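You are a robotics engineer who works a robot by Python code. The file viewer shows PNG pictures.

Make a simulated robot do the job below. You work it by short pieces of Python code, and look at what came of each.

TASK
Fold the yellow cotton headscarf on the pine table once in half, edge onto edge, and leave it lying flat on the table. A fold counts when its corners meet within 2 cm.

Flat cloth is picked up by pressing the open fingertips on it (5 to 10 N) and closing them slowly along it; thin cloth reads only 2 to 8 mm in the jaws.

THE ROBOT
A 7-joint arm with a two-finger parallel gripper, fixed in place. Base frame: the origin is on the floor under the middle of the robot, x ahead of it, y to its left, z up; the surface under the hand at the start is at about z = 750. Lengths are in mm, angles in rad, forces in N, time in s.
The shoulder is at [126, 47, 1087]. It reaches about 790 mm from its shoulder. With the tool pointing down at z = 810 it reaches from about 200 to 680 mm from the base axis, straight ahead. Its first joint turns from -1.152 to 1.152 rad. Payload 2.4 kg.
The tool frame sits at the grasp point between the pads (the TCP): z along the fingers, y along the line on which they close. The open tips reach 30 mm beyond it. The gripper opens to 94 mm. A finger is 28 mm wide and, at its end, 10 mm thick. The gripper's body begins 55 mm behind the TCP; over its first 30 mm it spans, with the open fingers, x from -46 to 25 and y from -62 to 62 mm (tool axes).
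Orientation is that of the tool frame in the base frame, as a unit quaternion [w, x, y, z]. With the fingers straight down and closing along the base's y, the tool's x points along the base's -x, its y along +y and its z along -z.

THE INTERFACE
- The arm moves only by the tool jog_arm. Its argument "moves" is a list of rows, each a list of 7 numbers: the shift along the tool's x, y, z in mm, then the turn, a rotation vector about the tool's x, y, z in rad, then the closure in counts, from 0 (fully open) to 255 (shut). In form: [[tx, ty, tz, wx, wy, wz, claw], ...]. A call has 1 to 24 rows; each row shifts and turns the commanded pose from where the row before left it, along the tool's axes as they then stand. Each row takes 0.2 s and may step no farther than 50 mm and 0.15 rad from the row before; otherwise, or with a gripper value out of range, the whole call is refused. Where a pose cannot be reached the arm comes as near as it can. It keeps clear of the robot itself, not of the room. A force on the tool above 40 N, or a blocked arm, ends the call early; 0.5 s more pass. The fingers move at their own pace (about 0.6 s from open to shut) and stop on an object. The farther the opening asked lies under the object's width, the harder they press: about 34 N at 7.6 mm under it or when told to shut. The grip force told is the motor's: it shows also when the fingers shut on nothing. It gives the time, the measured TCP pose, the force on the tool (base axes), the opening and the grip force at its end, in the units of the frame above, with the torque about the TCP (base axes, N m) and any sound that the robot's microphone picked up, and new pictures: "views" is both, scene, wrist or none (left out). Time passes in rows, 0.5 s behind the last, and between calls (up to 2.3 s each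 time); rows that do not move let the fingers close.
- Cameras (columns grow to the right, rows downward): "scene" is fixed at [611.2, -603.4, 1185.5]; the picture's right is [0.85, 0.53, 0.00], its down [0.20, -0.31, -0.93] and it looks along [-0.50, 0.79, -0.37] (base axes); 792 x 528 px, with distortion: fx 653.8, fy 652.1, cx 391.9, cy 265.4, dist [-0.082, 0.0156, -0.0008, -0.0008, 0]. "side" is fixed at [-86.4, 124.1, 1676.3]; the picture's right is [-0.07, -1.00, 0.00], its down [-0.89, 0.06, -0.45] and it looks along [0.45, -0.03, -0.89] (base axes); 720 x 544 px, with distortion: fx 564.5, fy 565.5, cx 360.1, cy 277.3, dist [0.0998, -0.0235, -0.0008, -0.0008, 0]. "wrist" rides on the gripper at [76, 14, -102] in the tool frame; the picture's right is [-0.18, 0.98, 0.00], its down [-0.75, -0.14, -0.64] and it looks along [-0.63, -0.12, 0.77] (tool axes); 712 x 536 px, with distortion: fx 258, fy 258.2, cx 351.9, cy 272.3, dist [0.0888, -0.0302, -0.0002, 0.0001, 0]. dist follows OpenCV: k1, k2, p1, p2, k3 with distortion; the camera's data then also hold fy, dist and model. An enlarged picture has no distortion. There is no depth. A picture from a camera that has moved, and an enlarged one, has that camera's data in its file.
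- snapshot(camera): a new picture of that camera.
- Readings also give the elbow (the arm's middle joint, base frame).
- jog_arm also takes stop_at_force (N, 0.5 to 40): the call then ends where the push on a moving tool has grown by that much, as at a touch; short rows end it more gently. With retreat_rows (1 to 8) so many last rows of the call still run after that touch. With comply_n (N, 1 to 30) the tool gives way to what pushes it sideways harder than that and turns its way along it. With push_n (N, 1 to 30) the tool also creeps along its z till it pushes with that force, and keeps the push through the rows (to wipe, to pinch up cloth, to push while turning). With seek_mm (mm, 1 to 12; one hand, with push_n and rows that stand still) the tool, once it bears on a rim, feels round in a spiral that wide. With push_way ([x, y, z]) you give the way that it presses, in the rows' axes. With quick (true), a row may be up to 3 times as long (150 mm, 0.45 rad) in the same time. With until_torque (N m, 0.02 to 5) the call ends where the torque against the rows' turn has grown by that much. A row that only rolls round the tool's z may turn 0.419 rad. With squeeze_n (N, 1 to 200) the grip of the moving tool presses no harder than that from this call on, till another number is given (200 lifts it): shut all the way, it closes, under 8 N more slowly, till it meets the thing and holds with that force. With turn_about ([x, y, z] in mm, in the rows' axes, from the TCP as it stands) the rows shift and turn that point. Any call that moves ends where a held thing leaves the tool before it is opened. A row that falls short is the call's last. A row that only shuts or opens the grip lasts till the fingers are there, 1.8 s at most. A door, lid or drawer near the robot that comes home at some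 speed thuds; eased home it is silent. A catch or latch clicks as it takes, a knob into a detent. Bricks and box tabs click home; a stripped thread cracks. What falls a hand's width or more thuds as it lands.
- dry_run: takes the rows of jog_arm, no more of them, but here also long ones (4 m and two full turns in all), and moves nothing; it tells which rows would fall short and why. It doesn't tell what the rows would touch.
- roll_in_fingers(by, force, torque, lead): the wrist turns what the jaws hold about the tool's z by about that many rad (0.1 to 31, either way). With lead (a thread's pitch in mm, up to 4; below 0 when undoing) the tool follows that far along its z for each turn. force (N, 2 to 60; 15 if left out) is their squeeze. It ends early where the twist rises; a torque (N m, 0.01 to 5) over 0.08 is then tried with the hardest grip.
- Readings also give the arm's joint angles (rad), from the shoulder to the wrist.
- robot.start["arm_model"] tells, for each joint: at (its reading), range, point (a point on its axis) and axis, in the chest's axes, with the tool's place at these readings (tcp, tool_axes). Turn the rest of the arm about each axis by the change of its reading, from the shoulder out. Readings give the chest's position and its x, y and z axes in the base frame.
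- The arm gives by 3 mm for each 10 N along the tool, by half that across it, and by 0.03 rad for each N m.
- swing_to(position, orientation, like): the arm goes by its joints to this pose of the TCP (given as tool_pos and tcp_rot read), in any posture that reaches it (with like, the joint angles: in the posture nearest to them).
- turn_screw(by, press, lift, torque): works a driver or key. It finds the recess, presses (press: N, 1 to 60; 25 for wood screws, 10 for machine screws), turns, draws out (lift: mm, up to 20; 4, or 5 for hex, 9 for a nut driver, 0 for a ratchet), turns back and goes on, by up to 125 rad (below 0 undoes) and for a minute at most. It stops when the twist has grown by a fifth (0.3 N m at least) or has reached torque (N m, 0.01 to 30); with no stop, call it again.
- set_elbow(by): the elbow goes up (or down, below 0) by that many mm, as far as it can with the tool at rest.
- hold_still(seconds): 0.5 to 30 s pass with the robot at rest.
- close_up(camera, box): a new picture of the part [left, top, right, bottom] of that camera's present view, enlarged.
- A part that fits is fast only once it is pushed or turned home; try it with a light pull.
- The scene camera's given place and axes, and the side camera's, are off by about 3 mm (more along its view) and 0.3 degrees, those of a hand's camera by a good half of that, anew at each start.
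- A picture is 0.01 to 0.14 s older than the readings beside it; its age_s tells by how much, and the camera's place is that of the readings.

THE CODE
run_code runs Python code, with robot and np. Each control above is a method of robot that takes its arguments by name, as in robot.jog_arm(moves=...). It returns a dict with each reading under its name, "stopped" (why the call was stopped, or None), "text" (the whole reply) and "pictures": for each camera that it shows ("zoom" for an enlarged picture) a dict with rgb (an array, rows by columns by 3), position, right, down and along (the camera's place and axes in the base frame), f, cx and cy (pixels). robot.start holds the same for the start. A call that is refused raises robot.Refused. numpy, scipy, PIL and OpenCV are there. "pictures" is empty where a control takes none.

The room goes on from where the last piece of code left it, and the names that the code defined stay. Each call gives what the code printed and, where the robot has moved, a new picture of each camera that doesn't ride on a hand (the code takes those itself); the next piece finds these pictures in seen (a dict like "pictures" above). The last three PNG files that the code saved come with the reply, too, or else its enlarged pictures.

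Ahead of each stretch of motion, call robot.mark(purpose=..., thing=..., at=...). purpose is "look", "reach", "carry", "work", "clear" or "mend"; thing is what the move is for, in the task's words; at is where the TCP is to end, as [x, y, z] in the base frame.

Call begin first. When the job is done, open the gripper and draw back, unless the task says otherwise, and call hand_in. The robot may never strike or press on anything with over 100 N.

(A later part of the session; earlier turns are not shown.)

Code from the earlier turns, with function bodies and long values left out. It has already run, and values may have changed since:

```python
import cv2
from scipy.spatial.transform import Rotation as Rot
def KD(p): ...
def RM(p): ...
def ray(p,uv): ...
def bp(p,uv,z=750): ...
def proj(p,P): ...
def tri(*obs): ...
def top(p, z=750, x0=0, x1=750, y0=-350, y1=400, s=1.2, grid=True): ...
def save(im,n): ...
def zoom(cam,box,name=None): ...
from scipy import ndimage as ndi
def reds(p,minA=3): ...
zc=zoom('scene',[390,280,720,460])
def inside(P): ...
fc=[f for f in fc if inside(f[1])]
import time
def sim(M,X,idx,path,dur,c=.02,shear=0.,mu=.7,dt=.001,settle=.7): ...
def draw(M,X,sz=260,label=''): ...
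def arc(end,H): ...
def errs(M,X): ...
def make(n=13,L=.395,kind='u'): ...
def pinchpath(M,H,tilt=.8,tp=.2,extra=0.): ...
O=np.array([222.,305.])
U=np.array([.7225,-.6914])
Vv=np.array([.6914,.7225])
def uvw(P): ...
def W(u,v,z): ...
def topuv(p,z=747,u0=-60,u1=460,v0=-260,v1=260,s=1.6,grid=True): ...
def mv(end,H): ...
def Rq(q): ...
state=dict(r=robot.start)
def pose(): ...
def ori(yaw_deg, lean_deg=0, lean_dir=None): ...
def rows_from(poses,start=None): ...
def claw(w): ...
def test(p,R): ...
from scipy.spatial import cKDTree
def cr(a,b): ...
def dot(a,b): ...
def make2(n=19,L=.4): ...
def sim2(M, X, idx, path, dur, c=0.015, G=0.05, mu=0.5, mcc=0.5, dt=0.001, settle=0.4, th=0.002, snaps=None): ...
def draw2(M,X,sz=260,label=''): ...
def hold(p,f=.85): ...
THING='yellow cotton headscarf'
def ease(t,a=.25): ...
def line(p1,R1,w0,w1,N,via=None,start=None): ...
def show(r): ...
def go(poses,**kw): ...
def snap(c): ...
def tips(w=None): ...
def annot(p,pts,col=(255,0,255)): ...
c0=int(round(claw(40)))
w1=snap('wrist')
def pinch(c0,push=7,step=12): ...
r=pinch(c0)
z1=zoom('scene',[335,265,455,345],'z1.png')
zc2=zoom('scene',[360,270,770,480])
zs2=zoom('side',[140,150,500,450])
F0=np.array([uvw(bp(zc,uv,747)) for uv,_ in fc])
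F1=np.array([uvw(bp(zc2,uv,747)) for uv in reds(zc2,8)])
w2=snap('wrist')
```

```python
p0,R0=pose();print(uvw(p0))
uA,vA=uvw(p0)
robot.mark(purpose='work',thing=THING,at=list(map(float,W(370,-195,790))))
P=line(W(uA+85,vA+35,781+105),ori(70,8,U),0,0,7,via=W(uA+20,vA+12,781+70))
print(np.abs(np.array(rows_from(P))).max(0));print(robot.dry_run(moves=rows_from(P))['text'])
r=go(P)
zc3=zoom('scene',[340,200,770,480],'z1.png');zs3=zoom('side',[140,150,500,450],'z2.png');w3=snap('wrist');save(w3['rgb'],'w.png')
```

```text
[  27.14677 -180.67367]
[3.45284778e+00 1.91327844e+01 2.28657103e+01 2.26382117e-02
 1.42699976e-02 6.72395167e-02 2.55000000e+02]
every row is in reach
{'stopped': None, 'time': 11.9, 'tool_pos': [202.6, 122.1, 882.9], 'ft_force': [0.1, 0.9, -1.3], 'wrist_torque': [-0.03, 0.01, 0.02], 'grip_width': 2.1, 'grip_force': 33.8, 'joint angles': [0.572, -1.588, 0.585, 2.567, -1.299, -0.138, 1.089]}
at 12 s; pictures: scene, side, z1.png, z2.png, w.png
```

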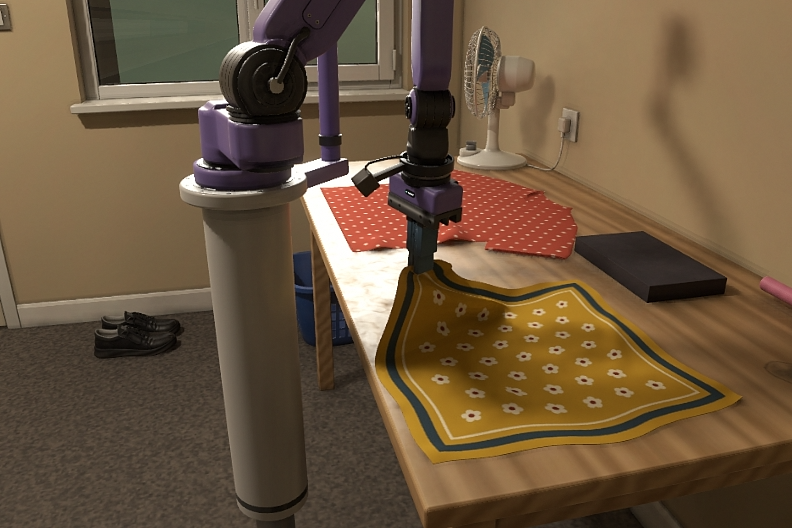

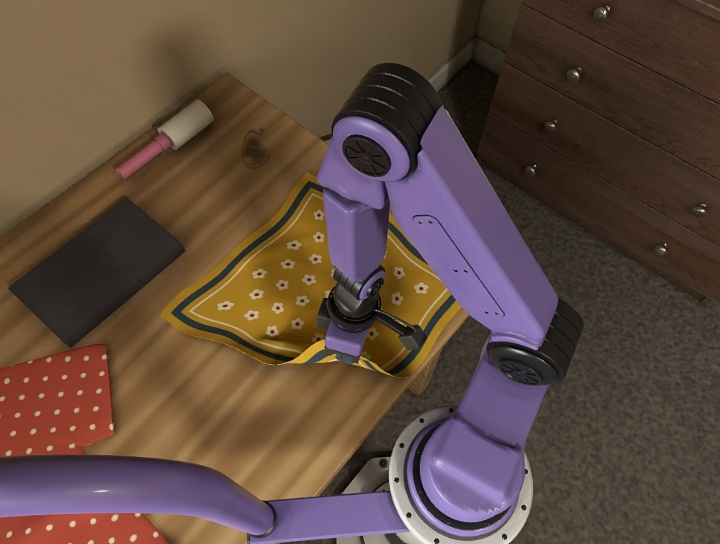

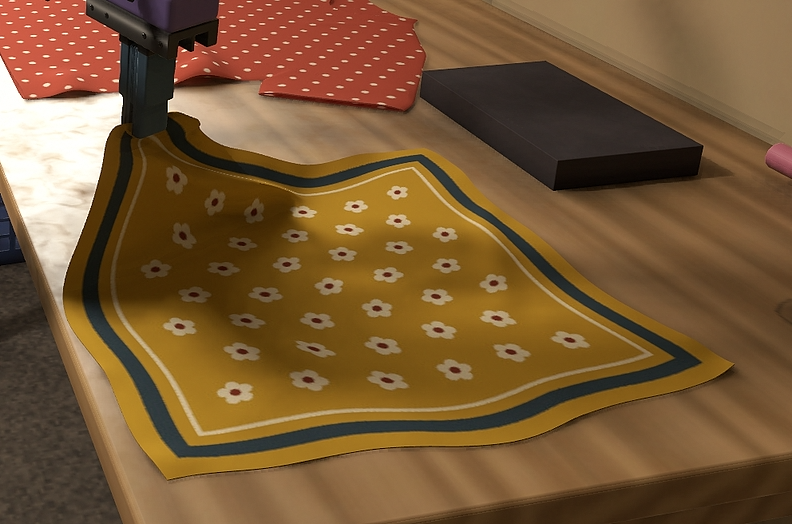

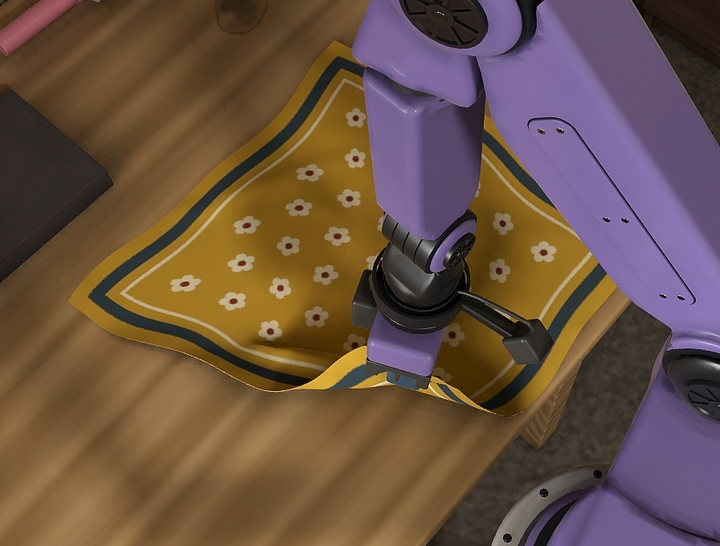

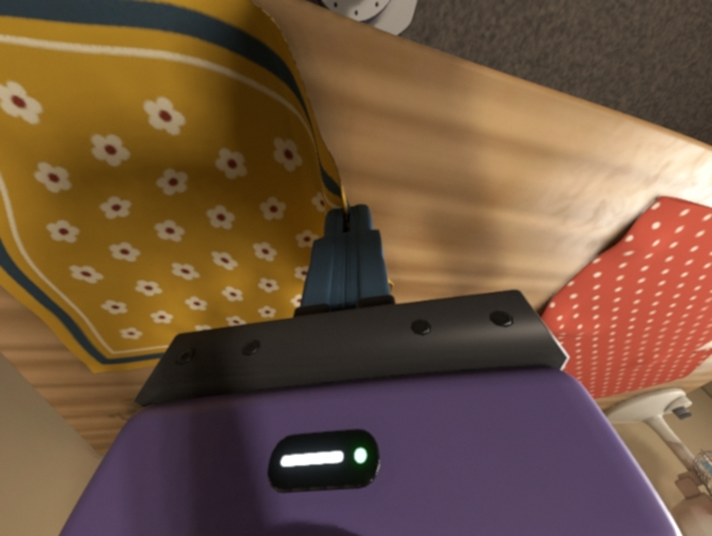

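```python
from scipy.interpolate import PchipInterpolator as PI
def fix(p,cam):
    q=dict(p)
    if cam=='scene': q['position']=np.array(p['position'])+[0,0,4.3]
    return q
eAB=np.array([(7.5,-201),(2,-180),(0,-155),(6,-120),(11,-100),(12,-60),(12,-20),(15,20),(20,60),(17,80),(9,100),(0,130),(-4,160),(-3,203)])
eDC=np.array([(400,-202),(402,-170),(405,-130),(405,-80),(411,-40),(419,10),(414,40),(406,70),(402,100),(398,150),(392,201)])
eAD=np.array([(7.5,-201),(50,-200),(110,-197),(150,-204),(190,-214),(220,-216),(260,-212),(300,-208),(360,-209),(400,-202)])
eBC=np.array([(-3,203),(45,207),(80,200),(120,190),(180,191),(230,185),(270,182),(310,188),(350,197),(392,201)])
def cv_(e):
    s=np.r_[0,np.cumsum(np.linalg.norm(np.diff(e,axis=0),axis=1))];return PI(s/s[-1],e)
cAB,cDC,cAD,cBC=map(cv_,(eAB,eDC,eAD,eBC))
def coons(a,b):
    return (1-a)*cAB(b)+a*cDC(b)+(1-b)*cAD(a)+b*cBC(a)-((1-a)*(1-b)*eAB[0]+a*(1-b)*eDC[0]+(1-a)*b*eAB[-1]+a*b*eDC[-1])
def make3(n,kind):
    M=make(n,.4,kind);g=np.linspace(0,1,n)
    M['R']=np.array([[*(coons(a,b)+[-12.6,-12.4])/1000,0] for a in g for b in g])
    X=M['R'];E={}
    for t in M['T']:
        for k in range(3):
            a,b,c=t[k],t[(k+1)%3],t[(k+2)%3];E.setdefault((min(a,b),max(a,b)),[]).append(c)
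    Q=np.zeros((n*n,n*n));cot=lambda a,b:np.dot(a,b)/np.linalg.norm(np.cross(a,b))
    for (a,b),o in E.items():
        if len(o)==2:
            x0,x1,x2,x3=X[[a,b,o[0],o[1]]];e0,e1,e2,e3,e4=x1-x0,x2-x0,x3-x0,x2-x1,x3-x1
            c01,c02,c03,c04=cot(e0,e1),cot(e0,e2),cot(-e0,e3),cot(-e0,e4)
            K=np.array([c03+c04,c01+c02,-c01-c03,-c02-c04]);Q[np.ix_([a,b,o[0],o[1]],[a,b,o[0],o[1]])]+=np.outer(K,K)/(.4/(n-1))**2
    M['Q']=Q
    m=np.ones((n,n));m[[0,-1]]*=.5;m[:,[0,-1]]*=.5;M['m']=m.ravel()
    return M
def sim3(M,X,idx,path,dur,c=.02,G=5.,mu=.5,mcc=.5,dt=.001,settle=0.,th=.002,damp=4):
    n=M['n'];h=M['L']/(n-1);X=X.copy();V=np.zeros_like(X);T=M['T'];N2=n*n;m_=M['m']
    Kb=M['Q']*(c**3*9.81)/h**2/m_[:,None];Ai=np.linalg.inv(np.eye(N2)+dt*dt*Kb)
    cols=[]
    for e in M['cols']:
        l0=np.linalg.norm(M['R'][e[:,0]]-M['R'][e[:,1]],axis=1);dg=np.linalg.norm(M['X0'][e[:,0]]-M['X0'][e[:,1]],axis=1)>1.2*h
        cols.append((e[:,0],e[:,1],l0,np.where(dg,h*h/(2*G*9.81),0)/dt**2))
    C0=M['X0'][T].mean(1);P0=X[idx].copy();N=int(dur/dt)
    for s in range(N+int(settle/dt)):
        w=1/m_;V*=1-damp*dt;V[:,2]-=9.81*dt
        Y=Ai@(X+V*dt)
        if s<N: w[idx]=0;Y[idx]=path((s+1)/N,P0)
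        for a,b,l0,al in cols:
            d=Y[a]-Y[b];l=np.sqrt(dot(d,d));k=((l-l0)/l/(w[a]+w[b]+al+1e-12))[:,None]*d
            Y[a]-=k*w[a,None];Y[b]+=k*w[b,None]
        if s%8==0:
            pr=cKDTree(X).sparse_distance_matrix(cKDTree(X[T].mean(1)),.85*h+.004,output_type='ndarray')
            vi,ti=pr['i'],pr['j'];ok=np.linalg.norm(M['X0'][vi]-C0[ti],axis=1)>1.1*h;vi,ti=vi[ok],T[ti[ok]]
        if len(vi):
            p0=X[ti[:,0]];e1=X[ti[:,1]]-p0;e2=X[ti[:,2]]-p0;q=X[vi]-p0;nn=cr(e1,e2);a2=dot(nn,nn)+1e-20
            b1=dot(cr(q,e2),nn)/a2;b2=dot(cr(e1,q),nn)/a2;b0=1-b1-b2;nn/=np.sqrt(a2)[:,None];d0=dot(q,nn)
            m=(np.minimum(np.minimum(b0,b1),b2)>-.08)&(abs(d0)<2*th)
            if m.any():
                v_,t_=vi[m],ti[m];bb=np.stack([b0[m],b1[m],b2[m]],1);nn=nn[m]*np.sign(d0[m])[:,None];dY=Y-X
                rel=dY[v_]-(dY[t_]*bb[...,None]).sum(1);rn=dot(rel,nn)
                pen=np.maximum(np.minimum(th-abs(d0[m]),2e-5)-rn,0);tn=rel-rn[:,None]*nn
                cor=nn*pen[:,None]-tn*np.minimum(1,mcc*pen/(np.sqrt(dot(tn,tn))+1e-12))[:,None]
                cor/=(w[v_]+(w[t_]*bb*bb).sum(1)+1e-9)[:,None]
                ii=np.concatenate([v_,t_.ravel()]);cc=np.concatenate([cor,(-bb[...,None]*cor[:,None]).reshape(-1,3)])
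                act=(pen>0)*1.;cnt=np.maximum(1,.7*np.bincount(ii,np.concatenate([act,(abs(bb)*act[:,None]).ravel()]),N2))
                for k in range(3): Y[:,k]+=np.bincount(ii,cc[:,k],N2)/cnt*w
        pen=np.maximum(-Y[:,2],0);Y[:,2]+=pen
        t=Y[:,:2]-X[:,:2];tl=np.sqrt((t*t).sum(1))+1e-12
        Y[:,:2]-=t*np.minimum(1,mu*pen/tl)[:,None]
        V=(Y-X)/dt;X=Y
    return X
RUV=np.array([[U[0],Vv[0],0],[U[1],Vv[1],0],[0,0,1]])
def toW(X): return X*1000@RUV.T+[*O,751]
def toS(P): return (np.asarray(P)-[*O,751])@RUV/1000
def gripA(M):
    Pw=toW(M['R']);d=Pw[:,0]-Pw[0,0];lat=Pw[:,1]-155.7
    idx=np.nonzero((d<53)&(abs(lat)<(29 if M['n']<15 else 23)))[0]
    hgt=np.maximum(24-abs(d[idx]-24),0)
    loc=np.stack([116.7+np.where(d[idx]>24,1,-1)+np.maximum(d[idx]-48,0),Pw[idx,1],751+hgt],1)
    return idx,ori(90).inv().apply(loc-[116.7,155.7,781.2])
def handpath(poses,loc):
    from scipy.spatial.transform import Slerp
    ts=np.linspace(0,1,len(poses));sl=Slerp(ts,Rot.concatenate([q[1] for q in poses]));pp=PI(ts,np.array([q[0] for q in poses]))
    tt=np.linspace(0,1,400);Rm=sl(tt).as_matrix();tab=toS((np.einsum('tij,kj->tki',Rm,loc)+pp(tt)[:,None]).reshape(-1,3)).reshape(400,-1,3)
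    def p(t,P0):
        x=t*399;i=min(int(x),398);return tab[i]+(tab[i+1]-tab[i])*(x-i)
    return p
def border(M):
    n=M['n'];return [i*n for i in range(n)]+[(n-1)*n+j for j in range(n)]+[i*n+n-1 for i in range(n-1,-1,-1)]+list(range(n-1,-1,-1))
def overlay(p,items):
    im=p['rgb'].copy()
    for M,X,col in items: cv2.polylines(im,[np.int32(proj(p,toW(X[border(M)]))*8)],True,col,1,cv2.LINE_AA,3)
    return im
LIFT=[(p0,R0,255)]+P+[P[-1]]*2
def start3(M,**kw):
    idx,loc=gripA(M);tgt=toS(R0.apply(loc)+p0)
    X=sim3(M,M['R'],idx,lambda t,P0:P0+(tgt-P0)*t+np.outer(tgt[:,2],[0,0,1])*(np.sqrt(1-(1-t)**2)-t),.6,**kw)
    return sim3(M,X,idx,handpath(LIFT,loc),1.8,**kw)
t0=time.time();ims=[]
for n,kind in((13,'a'),(17,'a')):
    M=make3(n,kind);items=[(M,start3(M,c=c,G=2.),col) for c,col in((.01,(255,0,0)),(.02,(0,255,0)),(.03,(0,120,255)),(.045,(255,255,255)))]
    ims.append(np.hstack([overlay(fix(zc3,'scene'),items)[:524],overlay(zs3,items)[:524]]))
save(np.vstack(ims),'sim.png');print(time.time()-t0)
```

```text
18.343570709228516
at 12 s; pictures: sim.png
```

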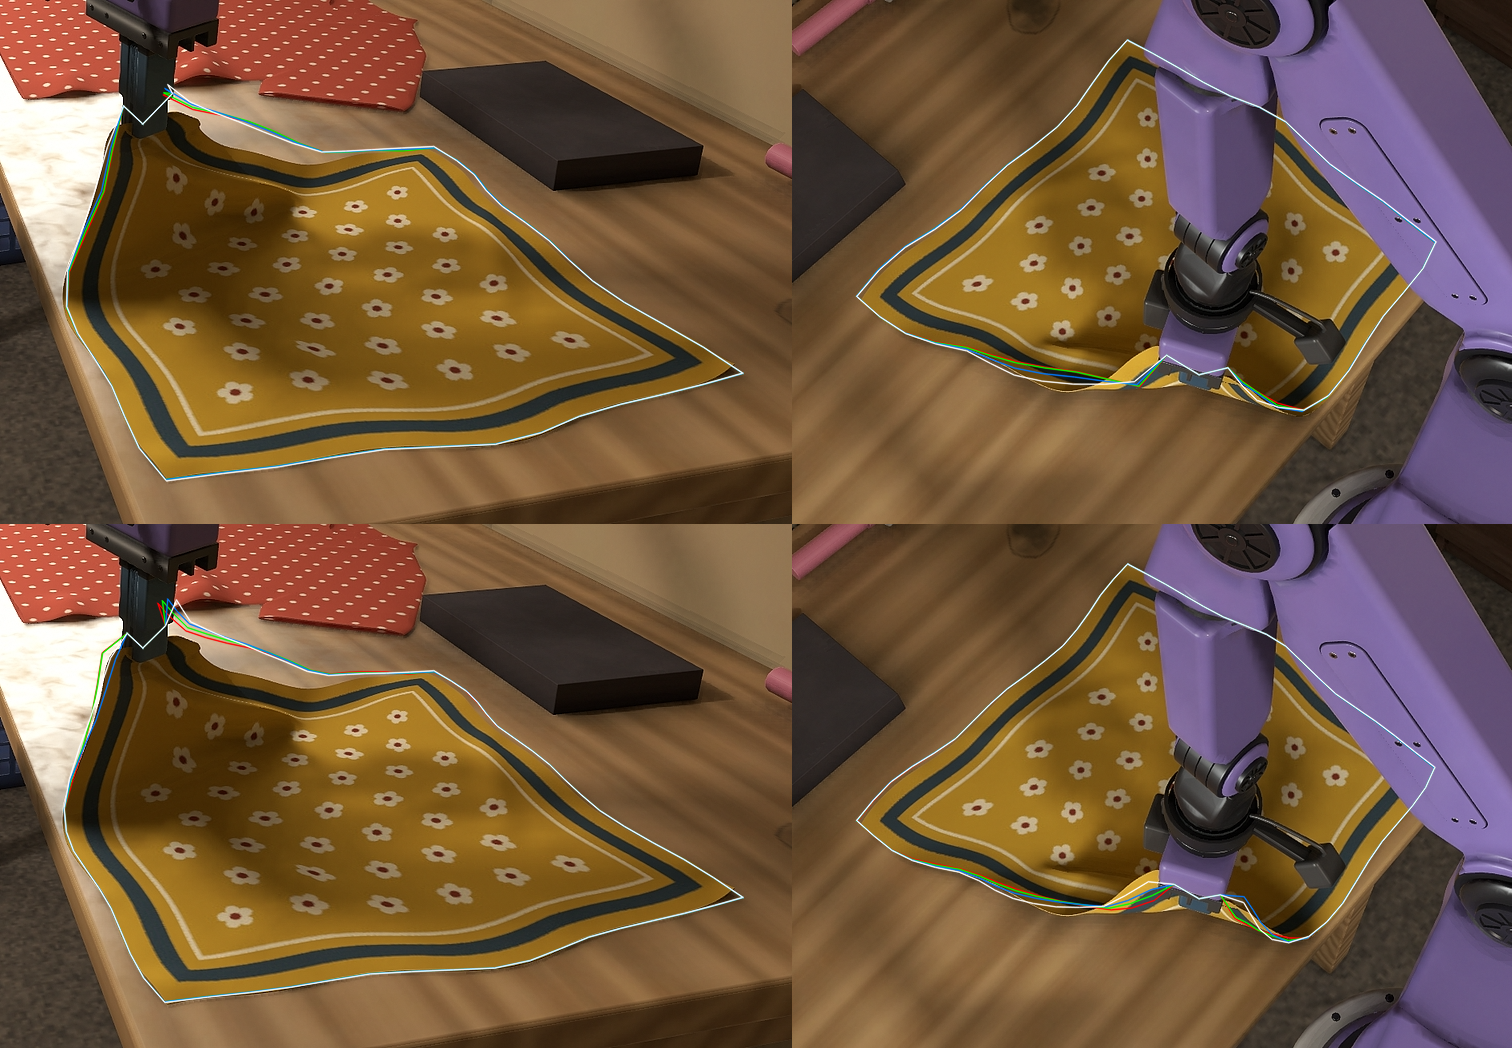

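```python
save(topuv(zc3,747),'t1.png');save(topuv(zs3,751),'t2.png')
F2=np.array([uvw(bp(zc3,uv,747)) for uv in reds(zc3,5)])
for f in F0+[-12.6,-12.4]:
    j=np.argmin(np.linalg.norm(F2-f,axis=1));print(f.round(0),(F2[j]-f).round(1),end='; ')
zz=zoom('scene',[365,235,545,355],'z1.png')
```

```text
[ 65. 107.] [ 2.  -5.7]; [81. 56.] [ 3.8 -4.1]; [79.  6.] [ 5.1 -2.3]; [ 79. -43.] [ 5.4 46.7]; [117.  77.] [ 1.5 -2.6]; [ 78. -92.] [ 6.4 95.5]; [  67. -140.] [ 17.5 144.2]; [121.  29.] [ 2.6 -2.3]; [120. -18.] [-35.1  21.9]; [150. 103.] [ 0.3 -2.2]; [123. -66.] [38.7 69.7]; [ 112. -115.] [-27.4 119. ]; [161.  54.] [ 1.1 -1.7]; [160.   5.] [ 1.4 -1.5]; [165. -44.] [41.7 15.9]; [198.  75.] [-0.4 -0.9]; [158. -95.] [48.3 66.7]; [ 148. -147.] [85.3 -8.6]; [200.  24.] [ 1.  -1.2]; [233.  95.] [-0.2 -1.1]; [205. -27.] [ 1.3 -1.3]; [ 191. -130.] [ 41.9 -25.2]; [205. -79.] [ 1.9 50.3]; [240.  43.] [-0.1 -0.9]; [245.  -8.] [ 0.1 -0.5]; [278.  69.] [-0.3 -0.5]; [ 236. -106.] [ 38.1 -17.6]; [249. -57.] [-4.5 49.1]; [ 232. -154.] [ 1.6 -0.8]; [282.  21.] [-0.  -0.6]; [316. 102.] [-0.2 -0.3]; [291. -27.] [ 0.4 -0.4]; [283. -75.] [ 34.  -19.5]; [ 274. -123.] [ 0.9 -0.3]; [319.  54.] [-0.7 -0.6]; [330.   6.] [ 0.1 -0.2]; [316. -94.] [ 0.9 -0.3]; [329. -44.] [ 0.8 -0.4]; [ 318. -145.] [ 0.6 -0. ];
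at 12 s; pictures: t1.png, t2.png, z1.png
```

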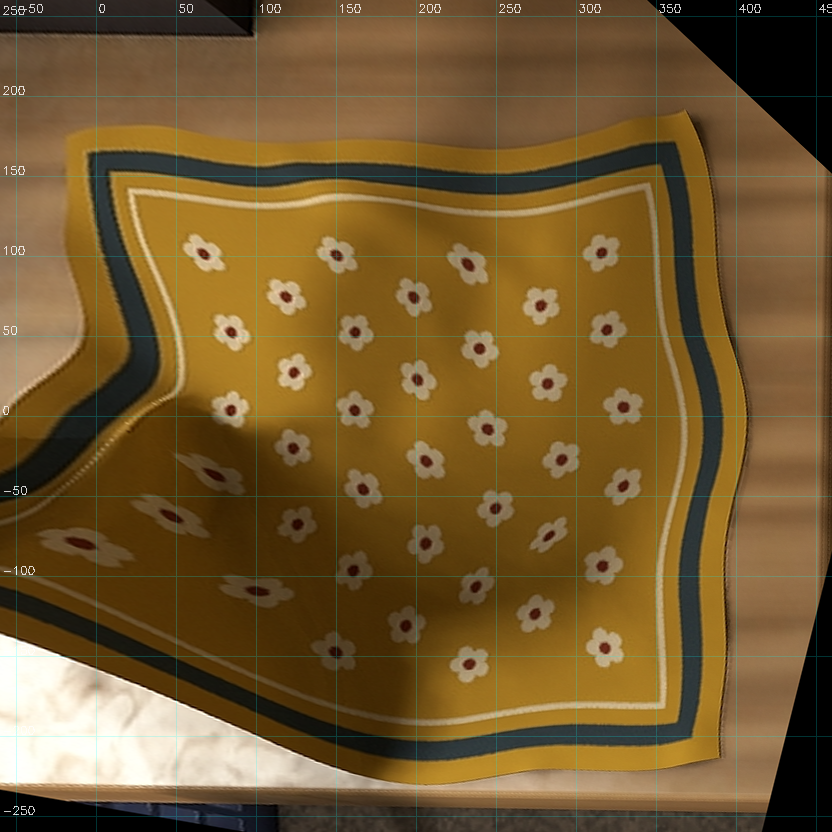

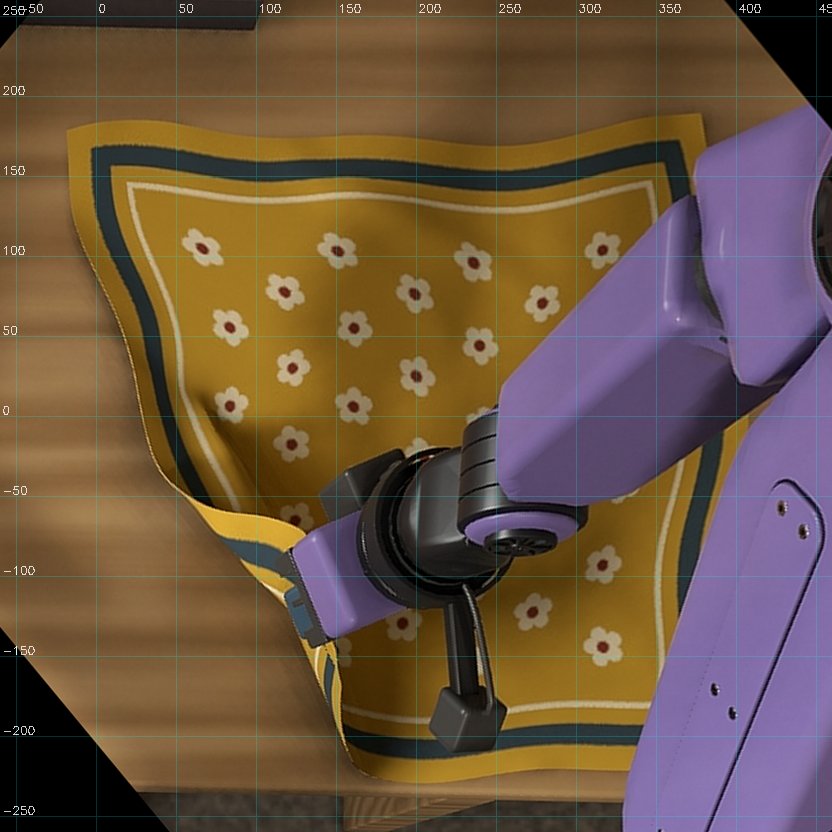

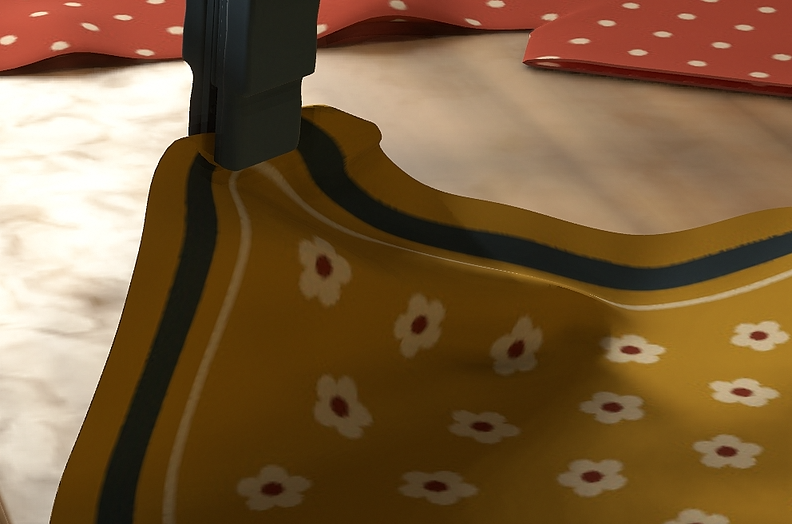

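```python
def gripA(M):
    Pw=toW(M['R']);d=Pw[:,0]-Pw[0,0];lat=Pw[:,1]-155.7
    idx=np.nonzero((d>38)&(d<56)&(abs(lat)<21))[0]
    loc=np.stack([116.7+np.maximum(d[idx]-48,0),Pw[idx,1],751+np.maximum(48-d[idx],0)],1)
    return idx,ori(90).inv().apply(loc-[116.7,155.7,781.2])
def draw3(M,X,sz=260,label=''):
    Y=X.copy();Y[:,0]+=.02;Y[:,1]+=.21;im=draw2(M,Y,sz,label)
    r=int(sz-(-.236+.21+.06)/.52*sz);cv2.line(im,(0,r),(sz,r),(150,90,40),1);return im
def spline_path(pts,oris,N,c=255):
    # pts: (u,v,z of the fingertips above the table); even speed with eased ends
    from scipy.interpolate import CubicSpline
    from scipy.spatial.transform import Slerp
    pts=np.array(pts,float);s=np.r_[0,np.cumsum(np.linalg.norm(np.diff(pts,axis=0),axis=1))];s/=s[-1]
    cs=CubicSpline(s,pts,bc_type='natural');sl=Slerp(np.linspace(0,1,len(oris)),Rot.concatenate(oris));out=[]
    for k in range(1,N+1):
        t=ease(k/N,.2);q=cs(t);R=sl(t);out.append((W(q[0],q[1],750+q[2])-R.apply([0,0,30]),R,c))
    return out
def tipuv():
    p,R=pose();t=p+R.apply([0,0,30]);return np.array([*uvw(t),t[2]-750])
T0=tipuv();print(T0)
t0=time.time();ims=[];rows=[];ST={}
plans={'low':[T0,(200,-160,95),(300,-175,55),(355,-182,10)],
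 'mid':[T0,(195,-140,145),(300,-160,105),(355,-182,10)],
 'high':[T0,(190,-110,185),(300,-145,140),(355,-182,10)],
 'diag':[T0,(200,-60,160),(310,-110,120),(355,-182,10)],
 'dlow':[T0,(210,-60,90),(320,-100,60),(355,-182,10)]}
for n,kind,c,G in((17,'a',.012,1.),(17,'u',.02,1.),(17,'f',.02,1.),(17,'a',.03,1.)):
    M=make3(n,kind);X0=start3(M,c=c,G=G);ST[(n,kind,c,G)]=(M,X0);idx,loc=gripA(M);r=[]
    ims.append((M,X0,[(255,0,0),(0,255,0),(0,120,255),(255,255,255)][len(ims)]))
    for k,pl in plans.items():
        PP=spline_path(pl,[pose()[1],ori(0,30,U-Vv*.5)],13)
        X=sim3(M,X0,idx,handpath([(*pose(),255)]+PP+[PP[-1]],loc),2.8,c=c,G=G);r.append(draw3(M,X,label=f'{n}{kind} c{c} {k} {errs(M,X)}'))
    rows.append(np.hstack(r))
save(np.vstack(rows),'sim.png');print(time.time()-t0)
save(np.hstack([overlay(fix(zc3,'scene'),ims)[:524],overlay(zs3,ims)[:524]]),'ov.png')
```

```text
[ 108.40269081 -145.61196109  103.17301898]
75.03679990768433
at 12 s; pictures: sim.png, ov.png
```

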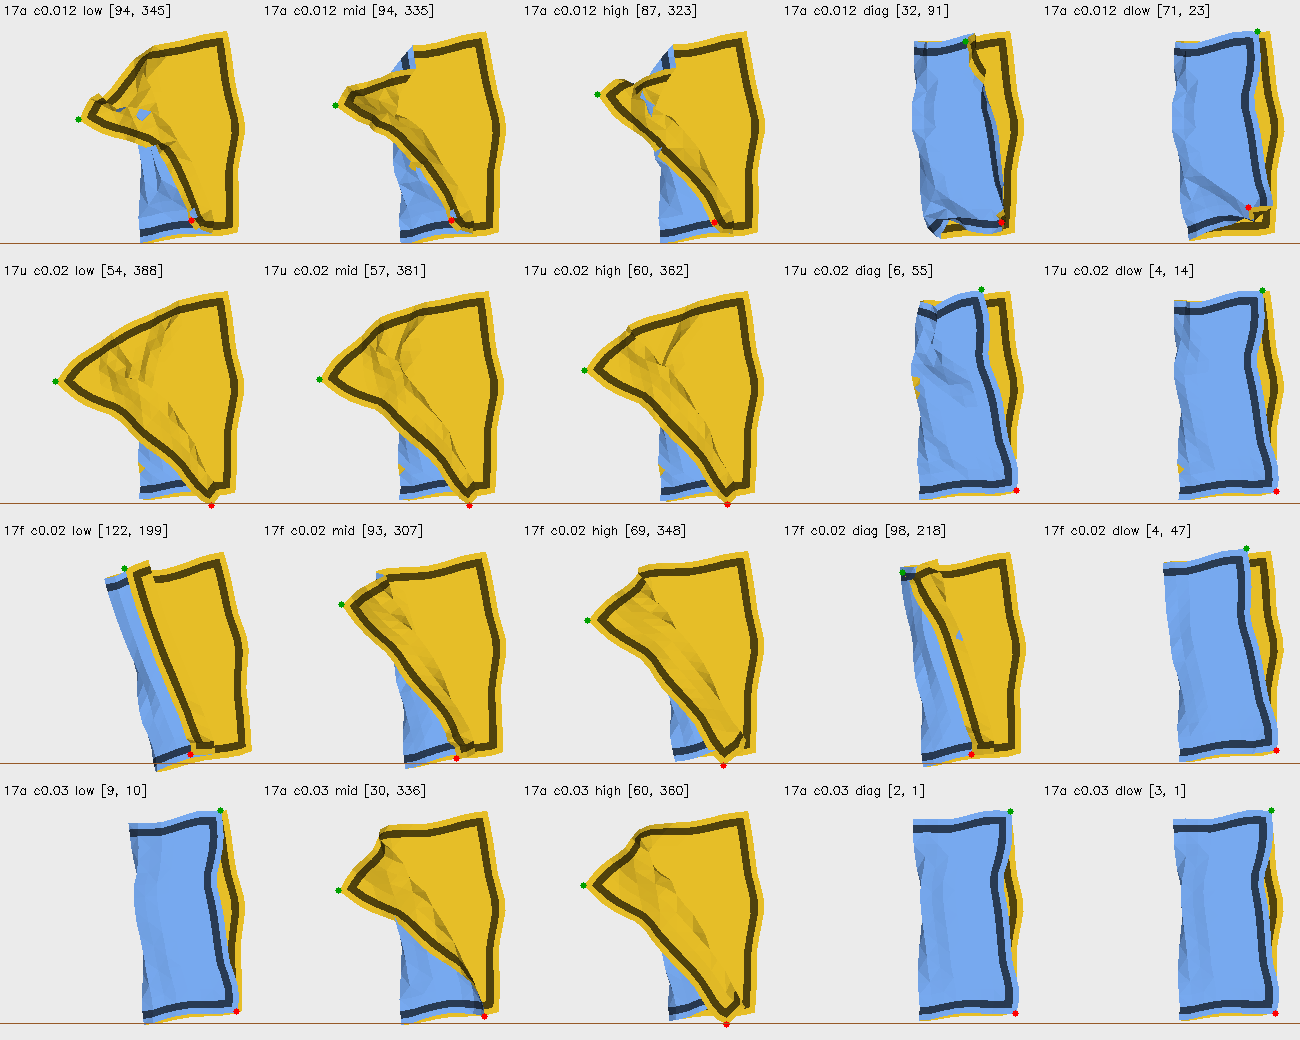

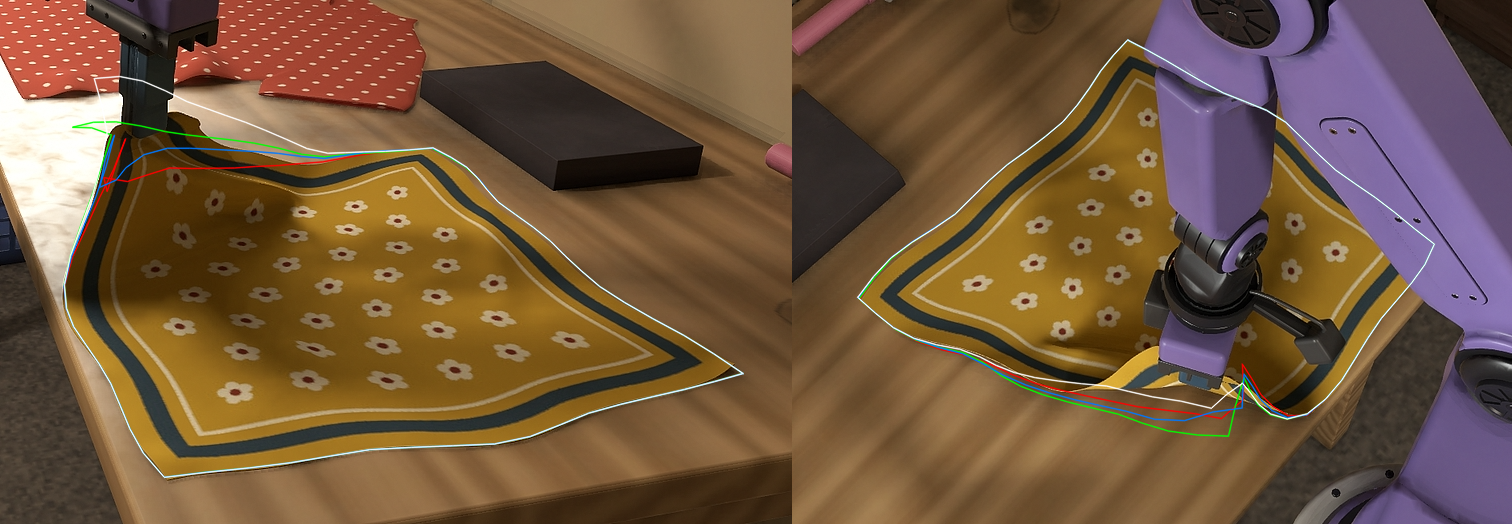

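```python
def flowers(p,minA=4):
    im=p['rgb'].astype(float);r,g,b=im[...,0],im[...,1],im[...,2]
    m=(g<0.5*r)&(r>35)&(b<0.6*r)
    L,n=ndi.label(m);out=[]
    for i,sl in enumerate(ndi.find_objects(L)):
        yy,xx=np.nonzero(L[sl]==i+1)
        if minA<=len(xx)<500: out.append((xx.mean()+sl[1].start,yy.mean()+sl[0].start))
    return np.array(out)
c3=fix(zoom('scene',[390,275,690,440]),'scene');s3=zoom('side',[170,190,430,385]);ww=zoom('wrist',[0,60,360,340])
save(ww['rgb'],'w.png')
a=flowers(c3,6);b=flowers(s3,6);w_=flowers(ww,4);print(len(a),len(b),len(w_))
res=[]
for uv in a:
    P_=bp(c3,uv,751);q=uvw(P_)
    if not(-60<q[0]<360 and -170<q[1]<130): continue
    o=[]
    for cam,fl in((s3,b),(ww,w_)):
        best=None
        for v in fl:
            T,e=tri((c3,uv),(cam,v))
            if e[0]<2.5 and 745<T[2]<(765 if q[0]>110 or q[1]>-10 else 840) and (best is None or e[0]<best[1]): best=(T,e[0])
        o.append(None if best is None else [*uvw(best[0]).round(1),round(best[0][2],1),best[1]])
    print(q.round(0),[None if x is None else list(map(float,x)) for x in o])
```

```text
46 22 30
[-10. -79.] [None, None]
[ 67. 102.] [[66.1, 103.1, 751.0, 1.1], None]
[ 46. -61.] [None, [127.3, -93.2, 791.3, 1.6]]
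[84. 53.] [[83.3, 54.1, 750.9, 1.0], None]
[ 73. -35.] [None, [234.3, -101.7, 836.3, 1.3]]
[84.  4.] [[83.3, 5.0, 751.0, 0.9], None]
[118.  75.] [[117.6, 76.2, 750.9, 1.0], None]
[123.  28.] [[122.4, 28.8, 750.8, 0.8], [122.1, 27.9, 750.1, 0.4]]
[ 100. -109.] [[178.7, -137.8, 793.2, 1.9], [232.1, -154.4, 822.4, 0.2]]
[150. 101.] [[150.7, 101.2, 751.7, 0.9], None]
[123. -20.] [[122.0, -18.9, 750.8, 0.8], [121.6, -19.8, 750.1, 0.4]]
[125. -67.] [[124.3, -66.2, 750.5, 0.6], [123.9, -67.0, 750.0, 0.4]]
[162.  53.] [[160.9, 53.7, 750.8, 0.7], [160.1, 53.3, 749.8, 0.4]]
[161.   4.] [[160.7, 4.9, 750.8, 0.7], [160.0, 4.3, 750.0, 0.3]]
[167. -46.] [None, [164.9, -45.2, 749.8, 0.4]]
[198.  75.] [[198.8, 74.9, 751.7, 0.7], [197.8, 74.5, 750.5, 0.5]]
[160. -96.] [None, [158.4, -96.0, 749.7, 0.4]]
[ 149. -148.] [[150.4, -147.3, 751.6, 0.5], [148.2, -147.5, 750.1, 0.4]]
[200.  23.] [[199.9, 24.0, 750.8, 0.6], [199.1, 23.5, 749.9, 0.5]]
[232.  95.] [[235.0, 93.7, 753.1, 0.6], None]
[206. -28.] [None, [204.7, -27.6, 750.0, 0.4]]
[ 193. -131.] [[191.6, -129.9, 750.2, 0.3], [191.4, -130.6, 749.9, 0.4]]
[206. -79.] [None, [204.0, -79.1, 749.8, 0.4]]
[239.  42.] [[239.4, 43.0, 751.2, 0.5], [238.5, 42.7, 750.2, 0.4]]
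[244.  -8.] [None, [243.2, -7.6, 749.9, 0.4]]
[278.  69.] [[278.4, 69.2, 751.7, 0.5], [277.4, 69.2, 750.5, 0.4]]
[249. -58.] [None, [248.0, -57.2, 749.8, 0.4]]
[ 237. -107.] [None, [236.4, -106.6, 750.4, 0.4]]
[ 233. -155.] [None, [232.1, -155.1, 750.5, 0.4]]
[282.  20.] [None, [280.9, 20.9, 749.9, 0.4]]
[316. 102.] [[316.1, 102.6, 751.5, 0.5], [315.1, 102.7, 750.2, 0.4]]
[291. -27.] [None, [289.5, -26.8, 749.9, 0.4]]
[283. -75.] [None, [282.5, -74.9, 750.6, 0.4]]
[ 274. -123.] [[273.0, -122.9, 750.3, 0.1], [272.7, -123.3, 749.9, 0.4]]
[319.  54.] [None, [318.2, 54.6, 750.1, 0.4]]
[329.   6.] [None, [328.4, 6.2, 750.0, 0.4]]
[316. -93.] [[316.4, -93.5, 751.2, 0.0], [315.9, -93.7, 750.7, 0.4]]
[329. -44.] [None, [328.3, -43.3, 750.0, 0.4]]
[ 318. -145.] [[317.1, -144.6, 750.5, 0.0], [316.8, -144.8, 750.2, 0.4]]
at 12 s; pictures: w.png
```

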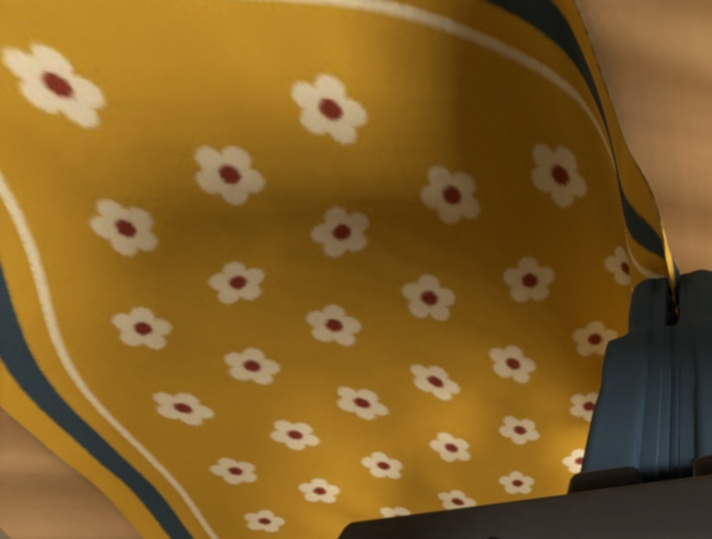

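```python
def sim3(M,X,idx,path,dur,c=.02,G=5.,Ec=None,mu=.5,mcc=.5,dt=.001,settle=0.,th=.002,damp=4):
    n=M['n'];h=M['L']/(n-1);X=X.copy();V=np.zeros_like(X);T=M['T'];N2=n*n;m_=M['m']
    Kb=M['Q']*(c**3*9.81)/h**2/m_[:,None];Ai=np.linalg.inv(np.eye(N2)+dt*dt*Kb)
    cols=[];ac=0 if Ec is None else h*h/(Ec*9.81)/dt**2
    for e in M['cols']:
        l0=np.linalg.norm(M['R'][e[:,0]]-M['R'][e[:,1]],axis=1);dg=np.linalg.norm(M['X0'][e[:,0]]-M['X0'][e[:,1]],axis=1)>1.2*h
        cols.append((e[:,0],e[:,1],l0,np.where(dg,h*h/(2*G*9.81),0)/dt**2))
    C0=M['X0'][T].mean(1);P0=X[idx].copy();N=int(dur/dt)
    for s in range(N+int(settle/dt)):
        w=1/m_;V*=1-damp*dt;V[:,2]-=9.81*dt
        Y=Ai@(X+V*dt)
        if s<N: w[idx]=0;Y[idx]=path((s+1)/N,P0)
        for a,b,l0,al in cols:
            d=Y[a]-Y[b];l=np.sqrt(dot(d,d));k=((l-l0)/l/(w[a]+w[b]+al+ac*(l<l0)+1e-12))[:,None]*d
            Y[a]-=k*w[a,None];Y[b]+=k*w[b,None]
        if s%8==0:
            pr=cKDTree(X).sparse_distance_matrix(cKDTree(X[T].mean(1)),.85*h+.004,output_type='ndarray')
            vi,ti=pr['i'],pr['j'];ok=np.linalg.norm(M['X0'][vi]-C0[ti],axis=1)>1.1*h;vi,ti=vi[ok],T[ti[ok]]
        if len(vi):
            p0=X[ti[:,0]];e1=X[ti[:,1]]-p0;e2=X[ti[:,2]]-p0;q=X[vi]-p0;nn=cr(e1,e2);a2=dot(nn,nn)+1e-20
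            b1=dot(cr(q,e2),nn)/a2;b2=dot(cr(e1,q),nn)/a2;b0=1-b1-b2;nn/=np.sqrt(a2)[:,None];d0=dot(q,nn)
            m=(np.minimum(np.minimum(b0,b1),b2)>-.08)&(abs(d0)<2*th)
            if m.any():
                v_,t_=vi[m],ti[m];bb=np.stack([b0[m],b1[m],b2[m]],1);nn=nn[m]*np.sign(d0[m])[:,None];dY=Y-X
                rel=dY[v_]-(dY[t_]*bb[...,None]).sum(1);rn=dot(rel,nn)
                pen=np.maximum(np.minimum(th-abs(d0[m]),2e-5)-rn,0);tn=rel-rn[:,None]*nn
                cor=nn*pen[:,None]-tn*np.minimum(1,mcc*pen/(np.sqrt(dot(tn,tn))+1e-12))[:,None]
                cor/=(w[v_]+(w[t_]*bb*bb).sum(1)+1e-9)[:,None]
                ii=np.concatenate([v_,t_.ravel()]);cc=np.concatenate([cor,(-bb[...,None]*cor[:,None]).reshape(-1,3)])
                act=(pen>0)*1.;cnt=np.maximum(1,.7*np.bincount(ii,np.concatenate([act,(abs(bb)*act[:,None]).ravel()]),N2))
                for k in range(3): Y[:,k]+=np.bincount(ii,cc[:,k],N2)/cnt*w
        pen=np.maximum(-Y[:,2],0);Y[:,2]+=pen
        t=Y[:,:2]-X[:,:2];tl=np.sqrt((t*t).sum(1))+1e-12
        Y[:,:2]-=t*np.minimum(1,mu*pen/tl)[:,None]
        V=(Y-X)/dt;X=Y
    return X
def gripA(M):
    Pw=toW(M['R']);d=Pw[:,0]-Pw[0,0];lat=Pw[:,1]-155.7
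    idx=np.nonzero((d<52)&(abs(lat)<21))[0]
    hgt=np.maximum(24-abs(d[idx]-24),0)*.75
    loc=np.stack([116.7+np.where(d[idx]>24,1.2,-1.2)+np.maximum(d[idx]-48,0),Pw[idx,1],751+hgt],1)
    return idx,ori(90).inv().apply(loc-[116.7,155.7,781.2])
from scipy.interpolate import LinearNDInterpolator as LI
obs0=np.array([(-16,191),(65,107),(79,6),(121,29),(123,-66),(161,54)]);obsd=np.array([(-2,-12),(2,-5.7),(5.1,-2.3),(2.6,-2.3),(2.5,-1.2),(1.1,-1.7)])
t0=time.time();ims=[];M=make3(19,'a');print(gripA(M)[0])
for Ec,G in((None,5),(None,.1),(.3,5),(.08,5)):
    items=[]
    for c,col in((.008,(255,0,0)),(.014,(0,255,0)),(.022,(0,120,255))):
        X=start3(M,c=c,G=G,Ec=Ec);items.append((M,X,col))
        D=(X-M['R'])*1000;print(Ec,G,c,D[18,:2].round(0),LI(M['R'][:,:2]*1000,D[:,:2])(obs0[1:]).round(1).tolist())
    ims.append(np.hstack([overlay(fix(zc3,'scene'),items)[90:340,30:480],overlay(zs3,items)[240:490,50:560]]))
save(np.vstack(ims),'sim.png');print(time.time()-t0)
```

```text
[ 0  1 19 20 39]
None 5 0.008 [-2. -5.] [[-0.3, -2.1], [0.3, -2.0], [0.2, -1.0], [0.3, -0.8], [0.1, -0.4]]
None 5 0.014 [-2. -5.] [[-0.3, -2.2], [0.2, -2.1], [0.1, -1.1], [0.3, -1.0], [0.0, -0.5]]
None 5 0.022 [-1. -4.] [[-0.2, -1.8], [0.2, -1.8], [0.0, -1.0], [0.5, -0.9], [0.0, -0.4]]
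None 0.1 0.008 [  1. -15.] [[-0.2, -1.4], [-0.0, -1.4], [0.1, -0.0], [0.0, 0.0], [-0.0, -0.0]]
None 0.1 0.014 [  1. -14.] [[-0.1, -1.1], [-0.0, -1.2], [0.0, -0.0], [0.0, 0.0], [-0.0, -0.0]]
None 0.1 0.022 [ -1. -12.] [[-0.4, -3.2], [-0.1, -3.1], [-0.0, -0.0], [0.1, 0.0], [-0.0, -0.0]]
0.3 5 0.008 [ -1. -14.] [[1.9, -3.4], [2.5, -2.7], [0.8, -0.7], [0.5, -0.4], [0.0, 0.0]]
0.3 5 0.014 [ -1. -10.] [[1.0, -3.0], [3.4, -2.8], [0.6, -0.6], [1.0, -0.4], [0.0, 0.0]]
0.3 5 0.022 [ -1. -10.] [[1.1, -3.6], [4.0, -3.2], [0.8, -0.8], [1.9, -0.6], [0.0, 0.0]]
0.08 5 0.008 [  0. -16.] [[1.8, -3.3], [3.0, -3.0], [0.1, -0.1], [0.3, -0.1], [0.0, 0.0]]
0.08 5 0.014 [ -0. -12.] [[1.5, -3.1], [4.4, -2.9], [0.1, -0.1], [0.7, -0.1], [0.0, 0.0]]
0.08 5 0.022 [ -0. -12.] [[1.8, -3.7], [5.7, -3.2], [0.2, -0.2], [1.5, -0.2], [0.0, 0.0]]
33.523048400878906
at 12 s; pictures: sim.png
```

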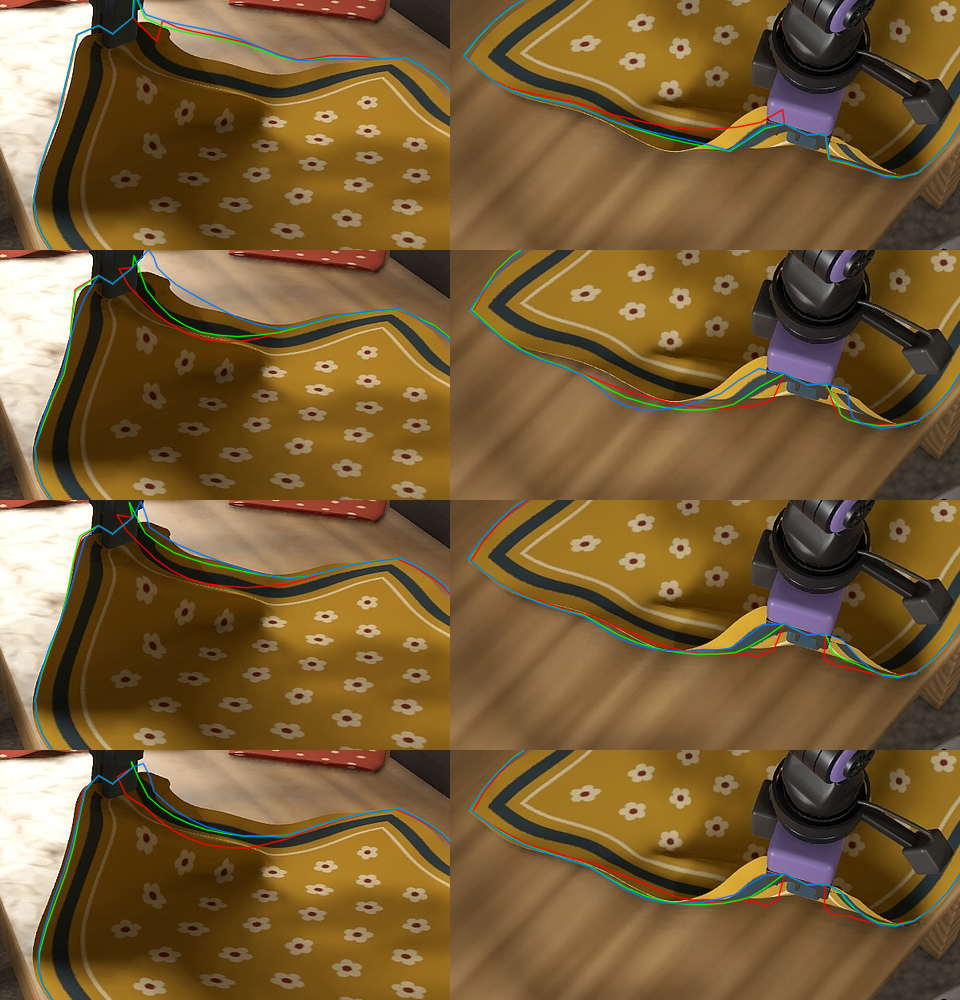

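```python
t0=time.time();rows=[];ST={};RES={}
CFG=[(19,'a',dict(c=.014,Ec=.3,mu=.3,mcc=.5)),(17,'u',dict(c=.02,Ec=.3,mu=.4,mcc=.5)),(17,'f',dict(c=.017,Ec=.2,mu=.4,mcc=.4)),(13,'a',dict(c=.017,Ec=.4,mu=.35,mcc=.6))]
for i,(n,kind,kw) in enumerate(CFG):
    M=make3(n,kind);X0=start3(M,**kw);ST[i]=(M,X0);idx,loc=gripA(M);r=[]
    D=(X0-M['R'])*1000;print(i,idx,D[n-1,:2].round(0),LI(M['R'][:,:2]*1000,D[:,:2])(obs0[1:]).round(1).tolist())
    for k,pl in plans.items():
        PP=spline_path(pl,[pose()[1],ori(0,30,U-Vv*.5)],13)
        X=sim3(M,X0,idx,handpath([(*pose(),255)]+PP+[PP[-1]],loc),2.8,settle=.4,**kw);RES[i,k]=X;r.append(draw3(M,X,label=f'{n}{kind} {k} {errs(M,X)}'))
    rows.append(np.hstack(r))
save(np.vstack(rows),'sim.png');print(time.time()-t0)
```

```text
0 [ 0  1 19 20 39] [ -2. -13.] [[1.4, -6.0], [5.4, -5.4], [2.3, -2.3], [3.2, -1.9], [0.4, -0.3]]
1 [ 0  1 17 18 35] [ -1. -18.] [[2.4, -9.3], [7.7, -7.6], [2.8, -2.2], [3.7, -1.1], [0.3, -0.1]]
2 [ 0  1 17 18 35] [ -0. -17.] [[0.8, -4.1], [2.5, -4.5], [0.1, -0.7], [2.1, -0.4], [-0.0, -0.0]]
3 [ 0 14] [-1. -9.] [[0.9, -3.0], [3.3, -2.6], [0.9, -0.6], [1.7, -0.5], [0.1, -0.0]]
132.7963752746582
at 12 s; pictures: sim.png
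```

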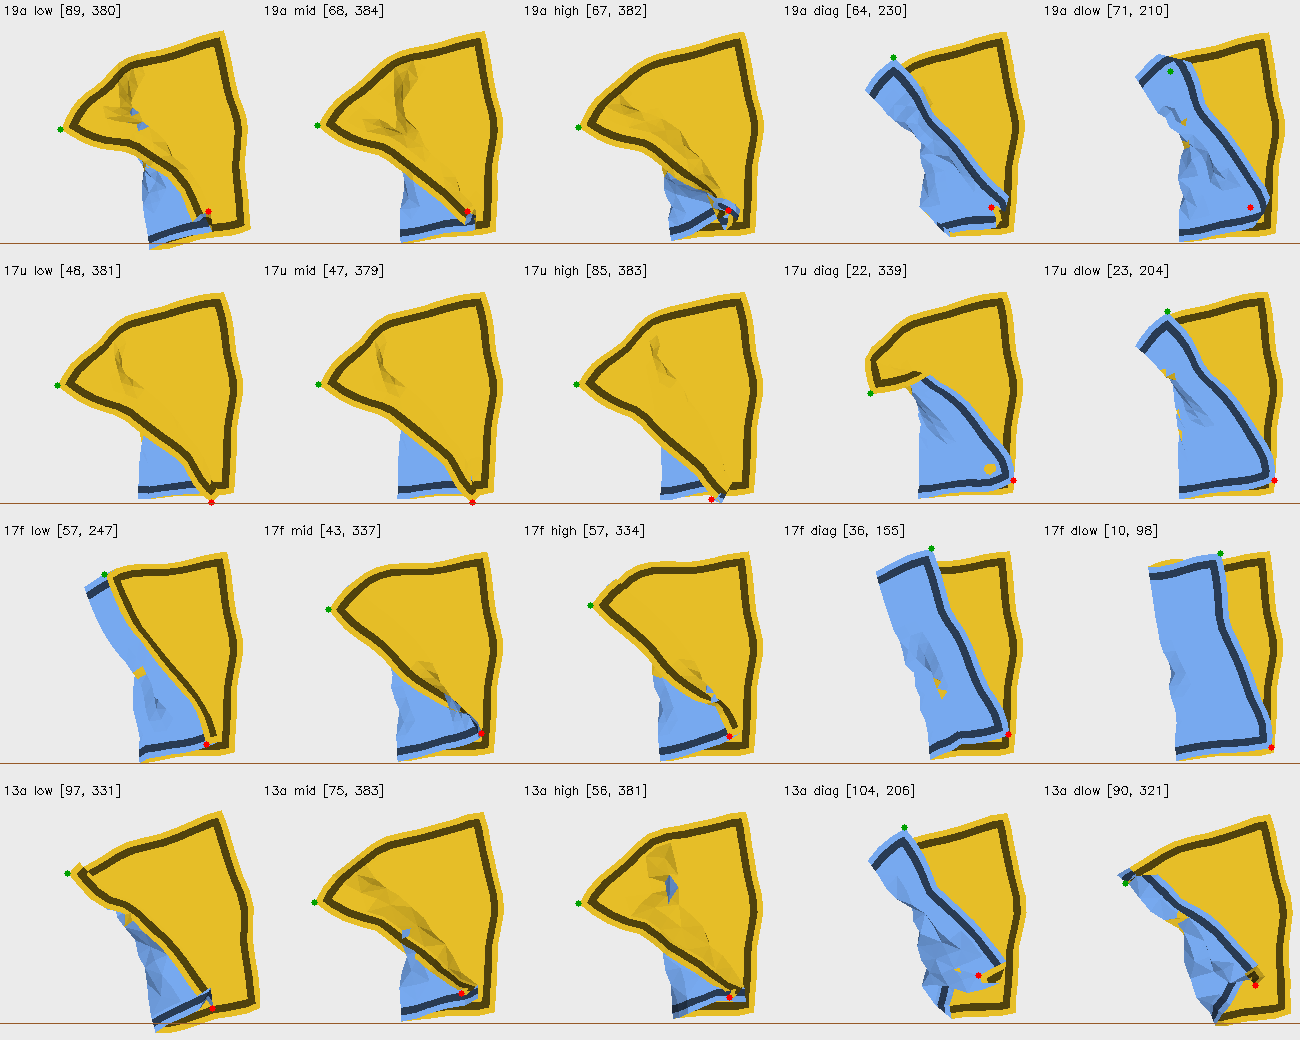

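```python
def mv2(end,H,bulge=(0,0)):
    def p(t,P0):
        t=min(t/.9,1);s=(1-np.cos(np.pi*t))/2
        return P0+(np.array(end)-P0.mean(0))*s+np.array([*bulge,H])*np.sin(np.pi*t)
    return p
t0=time.time();rows=[]
for i,(n,kind,kw) in enumerate(CFG):
    M,X0=ST[i];r=[]
    for k,H,bl in(('mid',.12,(0,0)),('mid',.07,(0,-.05)),('high',.17,(0,0)),('dlow',.06,(0,0)),('diag',.08,(0,-.04))):
        X=RES[i,k];end=X[n*n-1]+[.005,0,.008]
        X=sim3(M,X,[n-1],mv2(end,H,bl),2.3,settle=.4,**kw);r.append(draw3(M,X,label=f'{n}{kind} {k} H{H} {errs(M,X)}'))
    rows.append(np.hstack(r))
save(np.vstack(rows),'sim.png');print(time.time()-t0)
```

```text
131.97019028663635
at 12 s; pictures: sim.png
```

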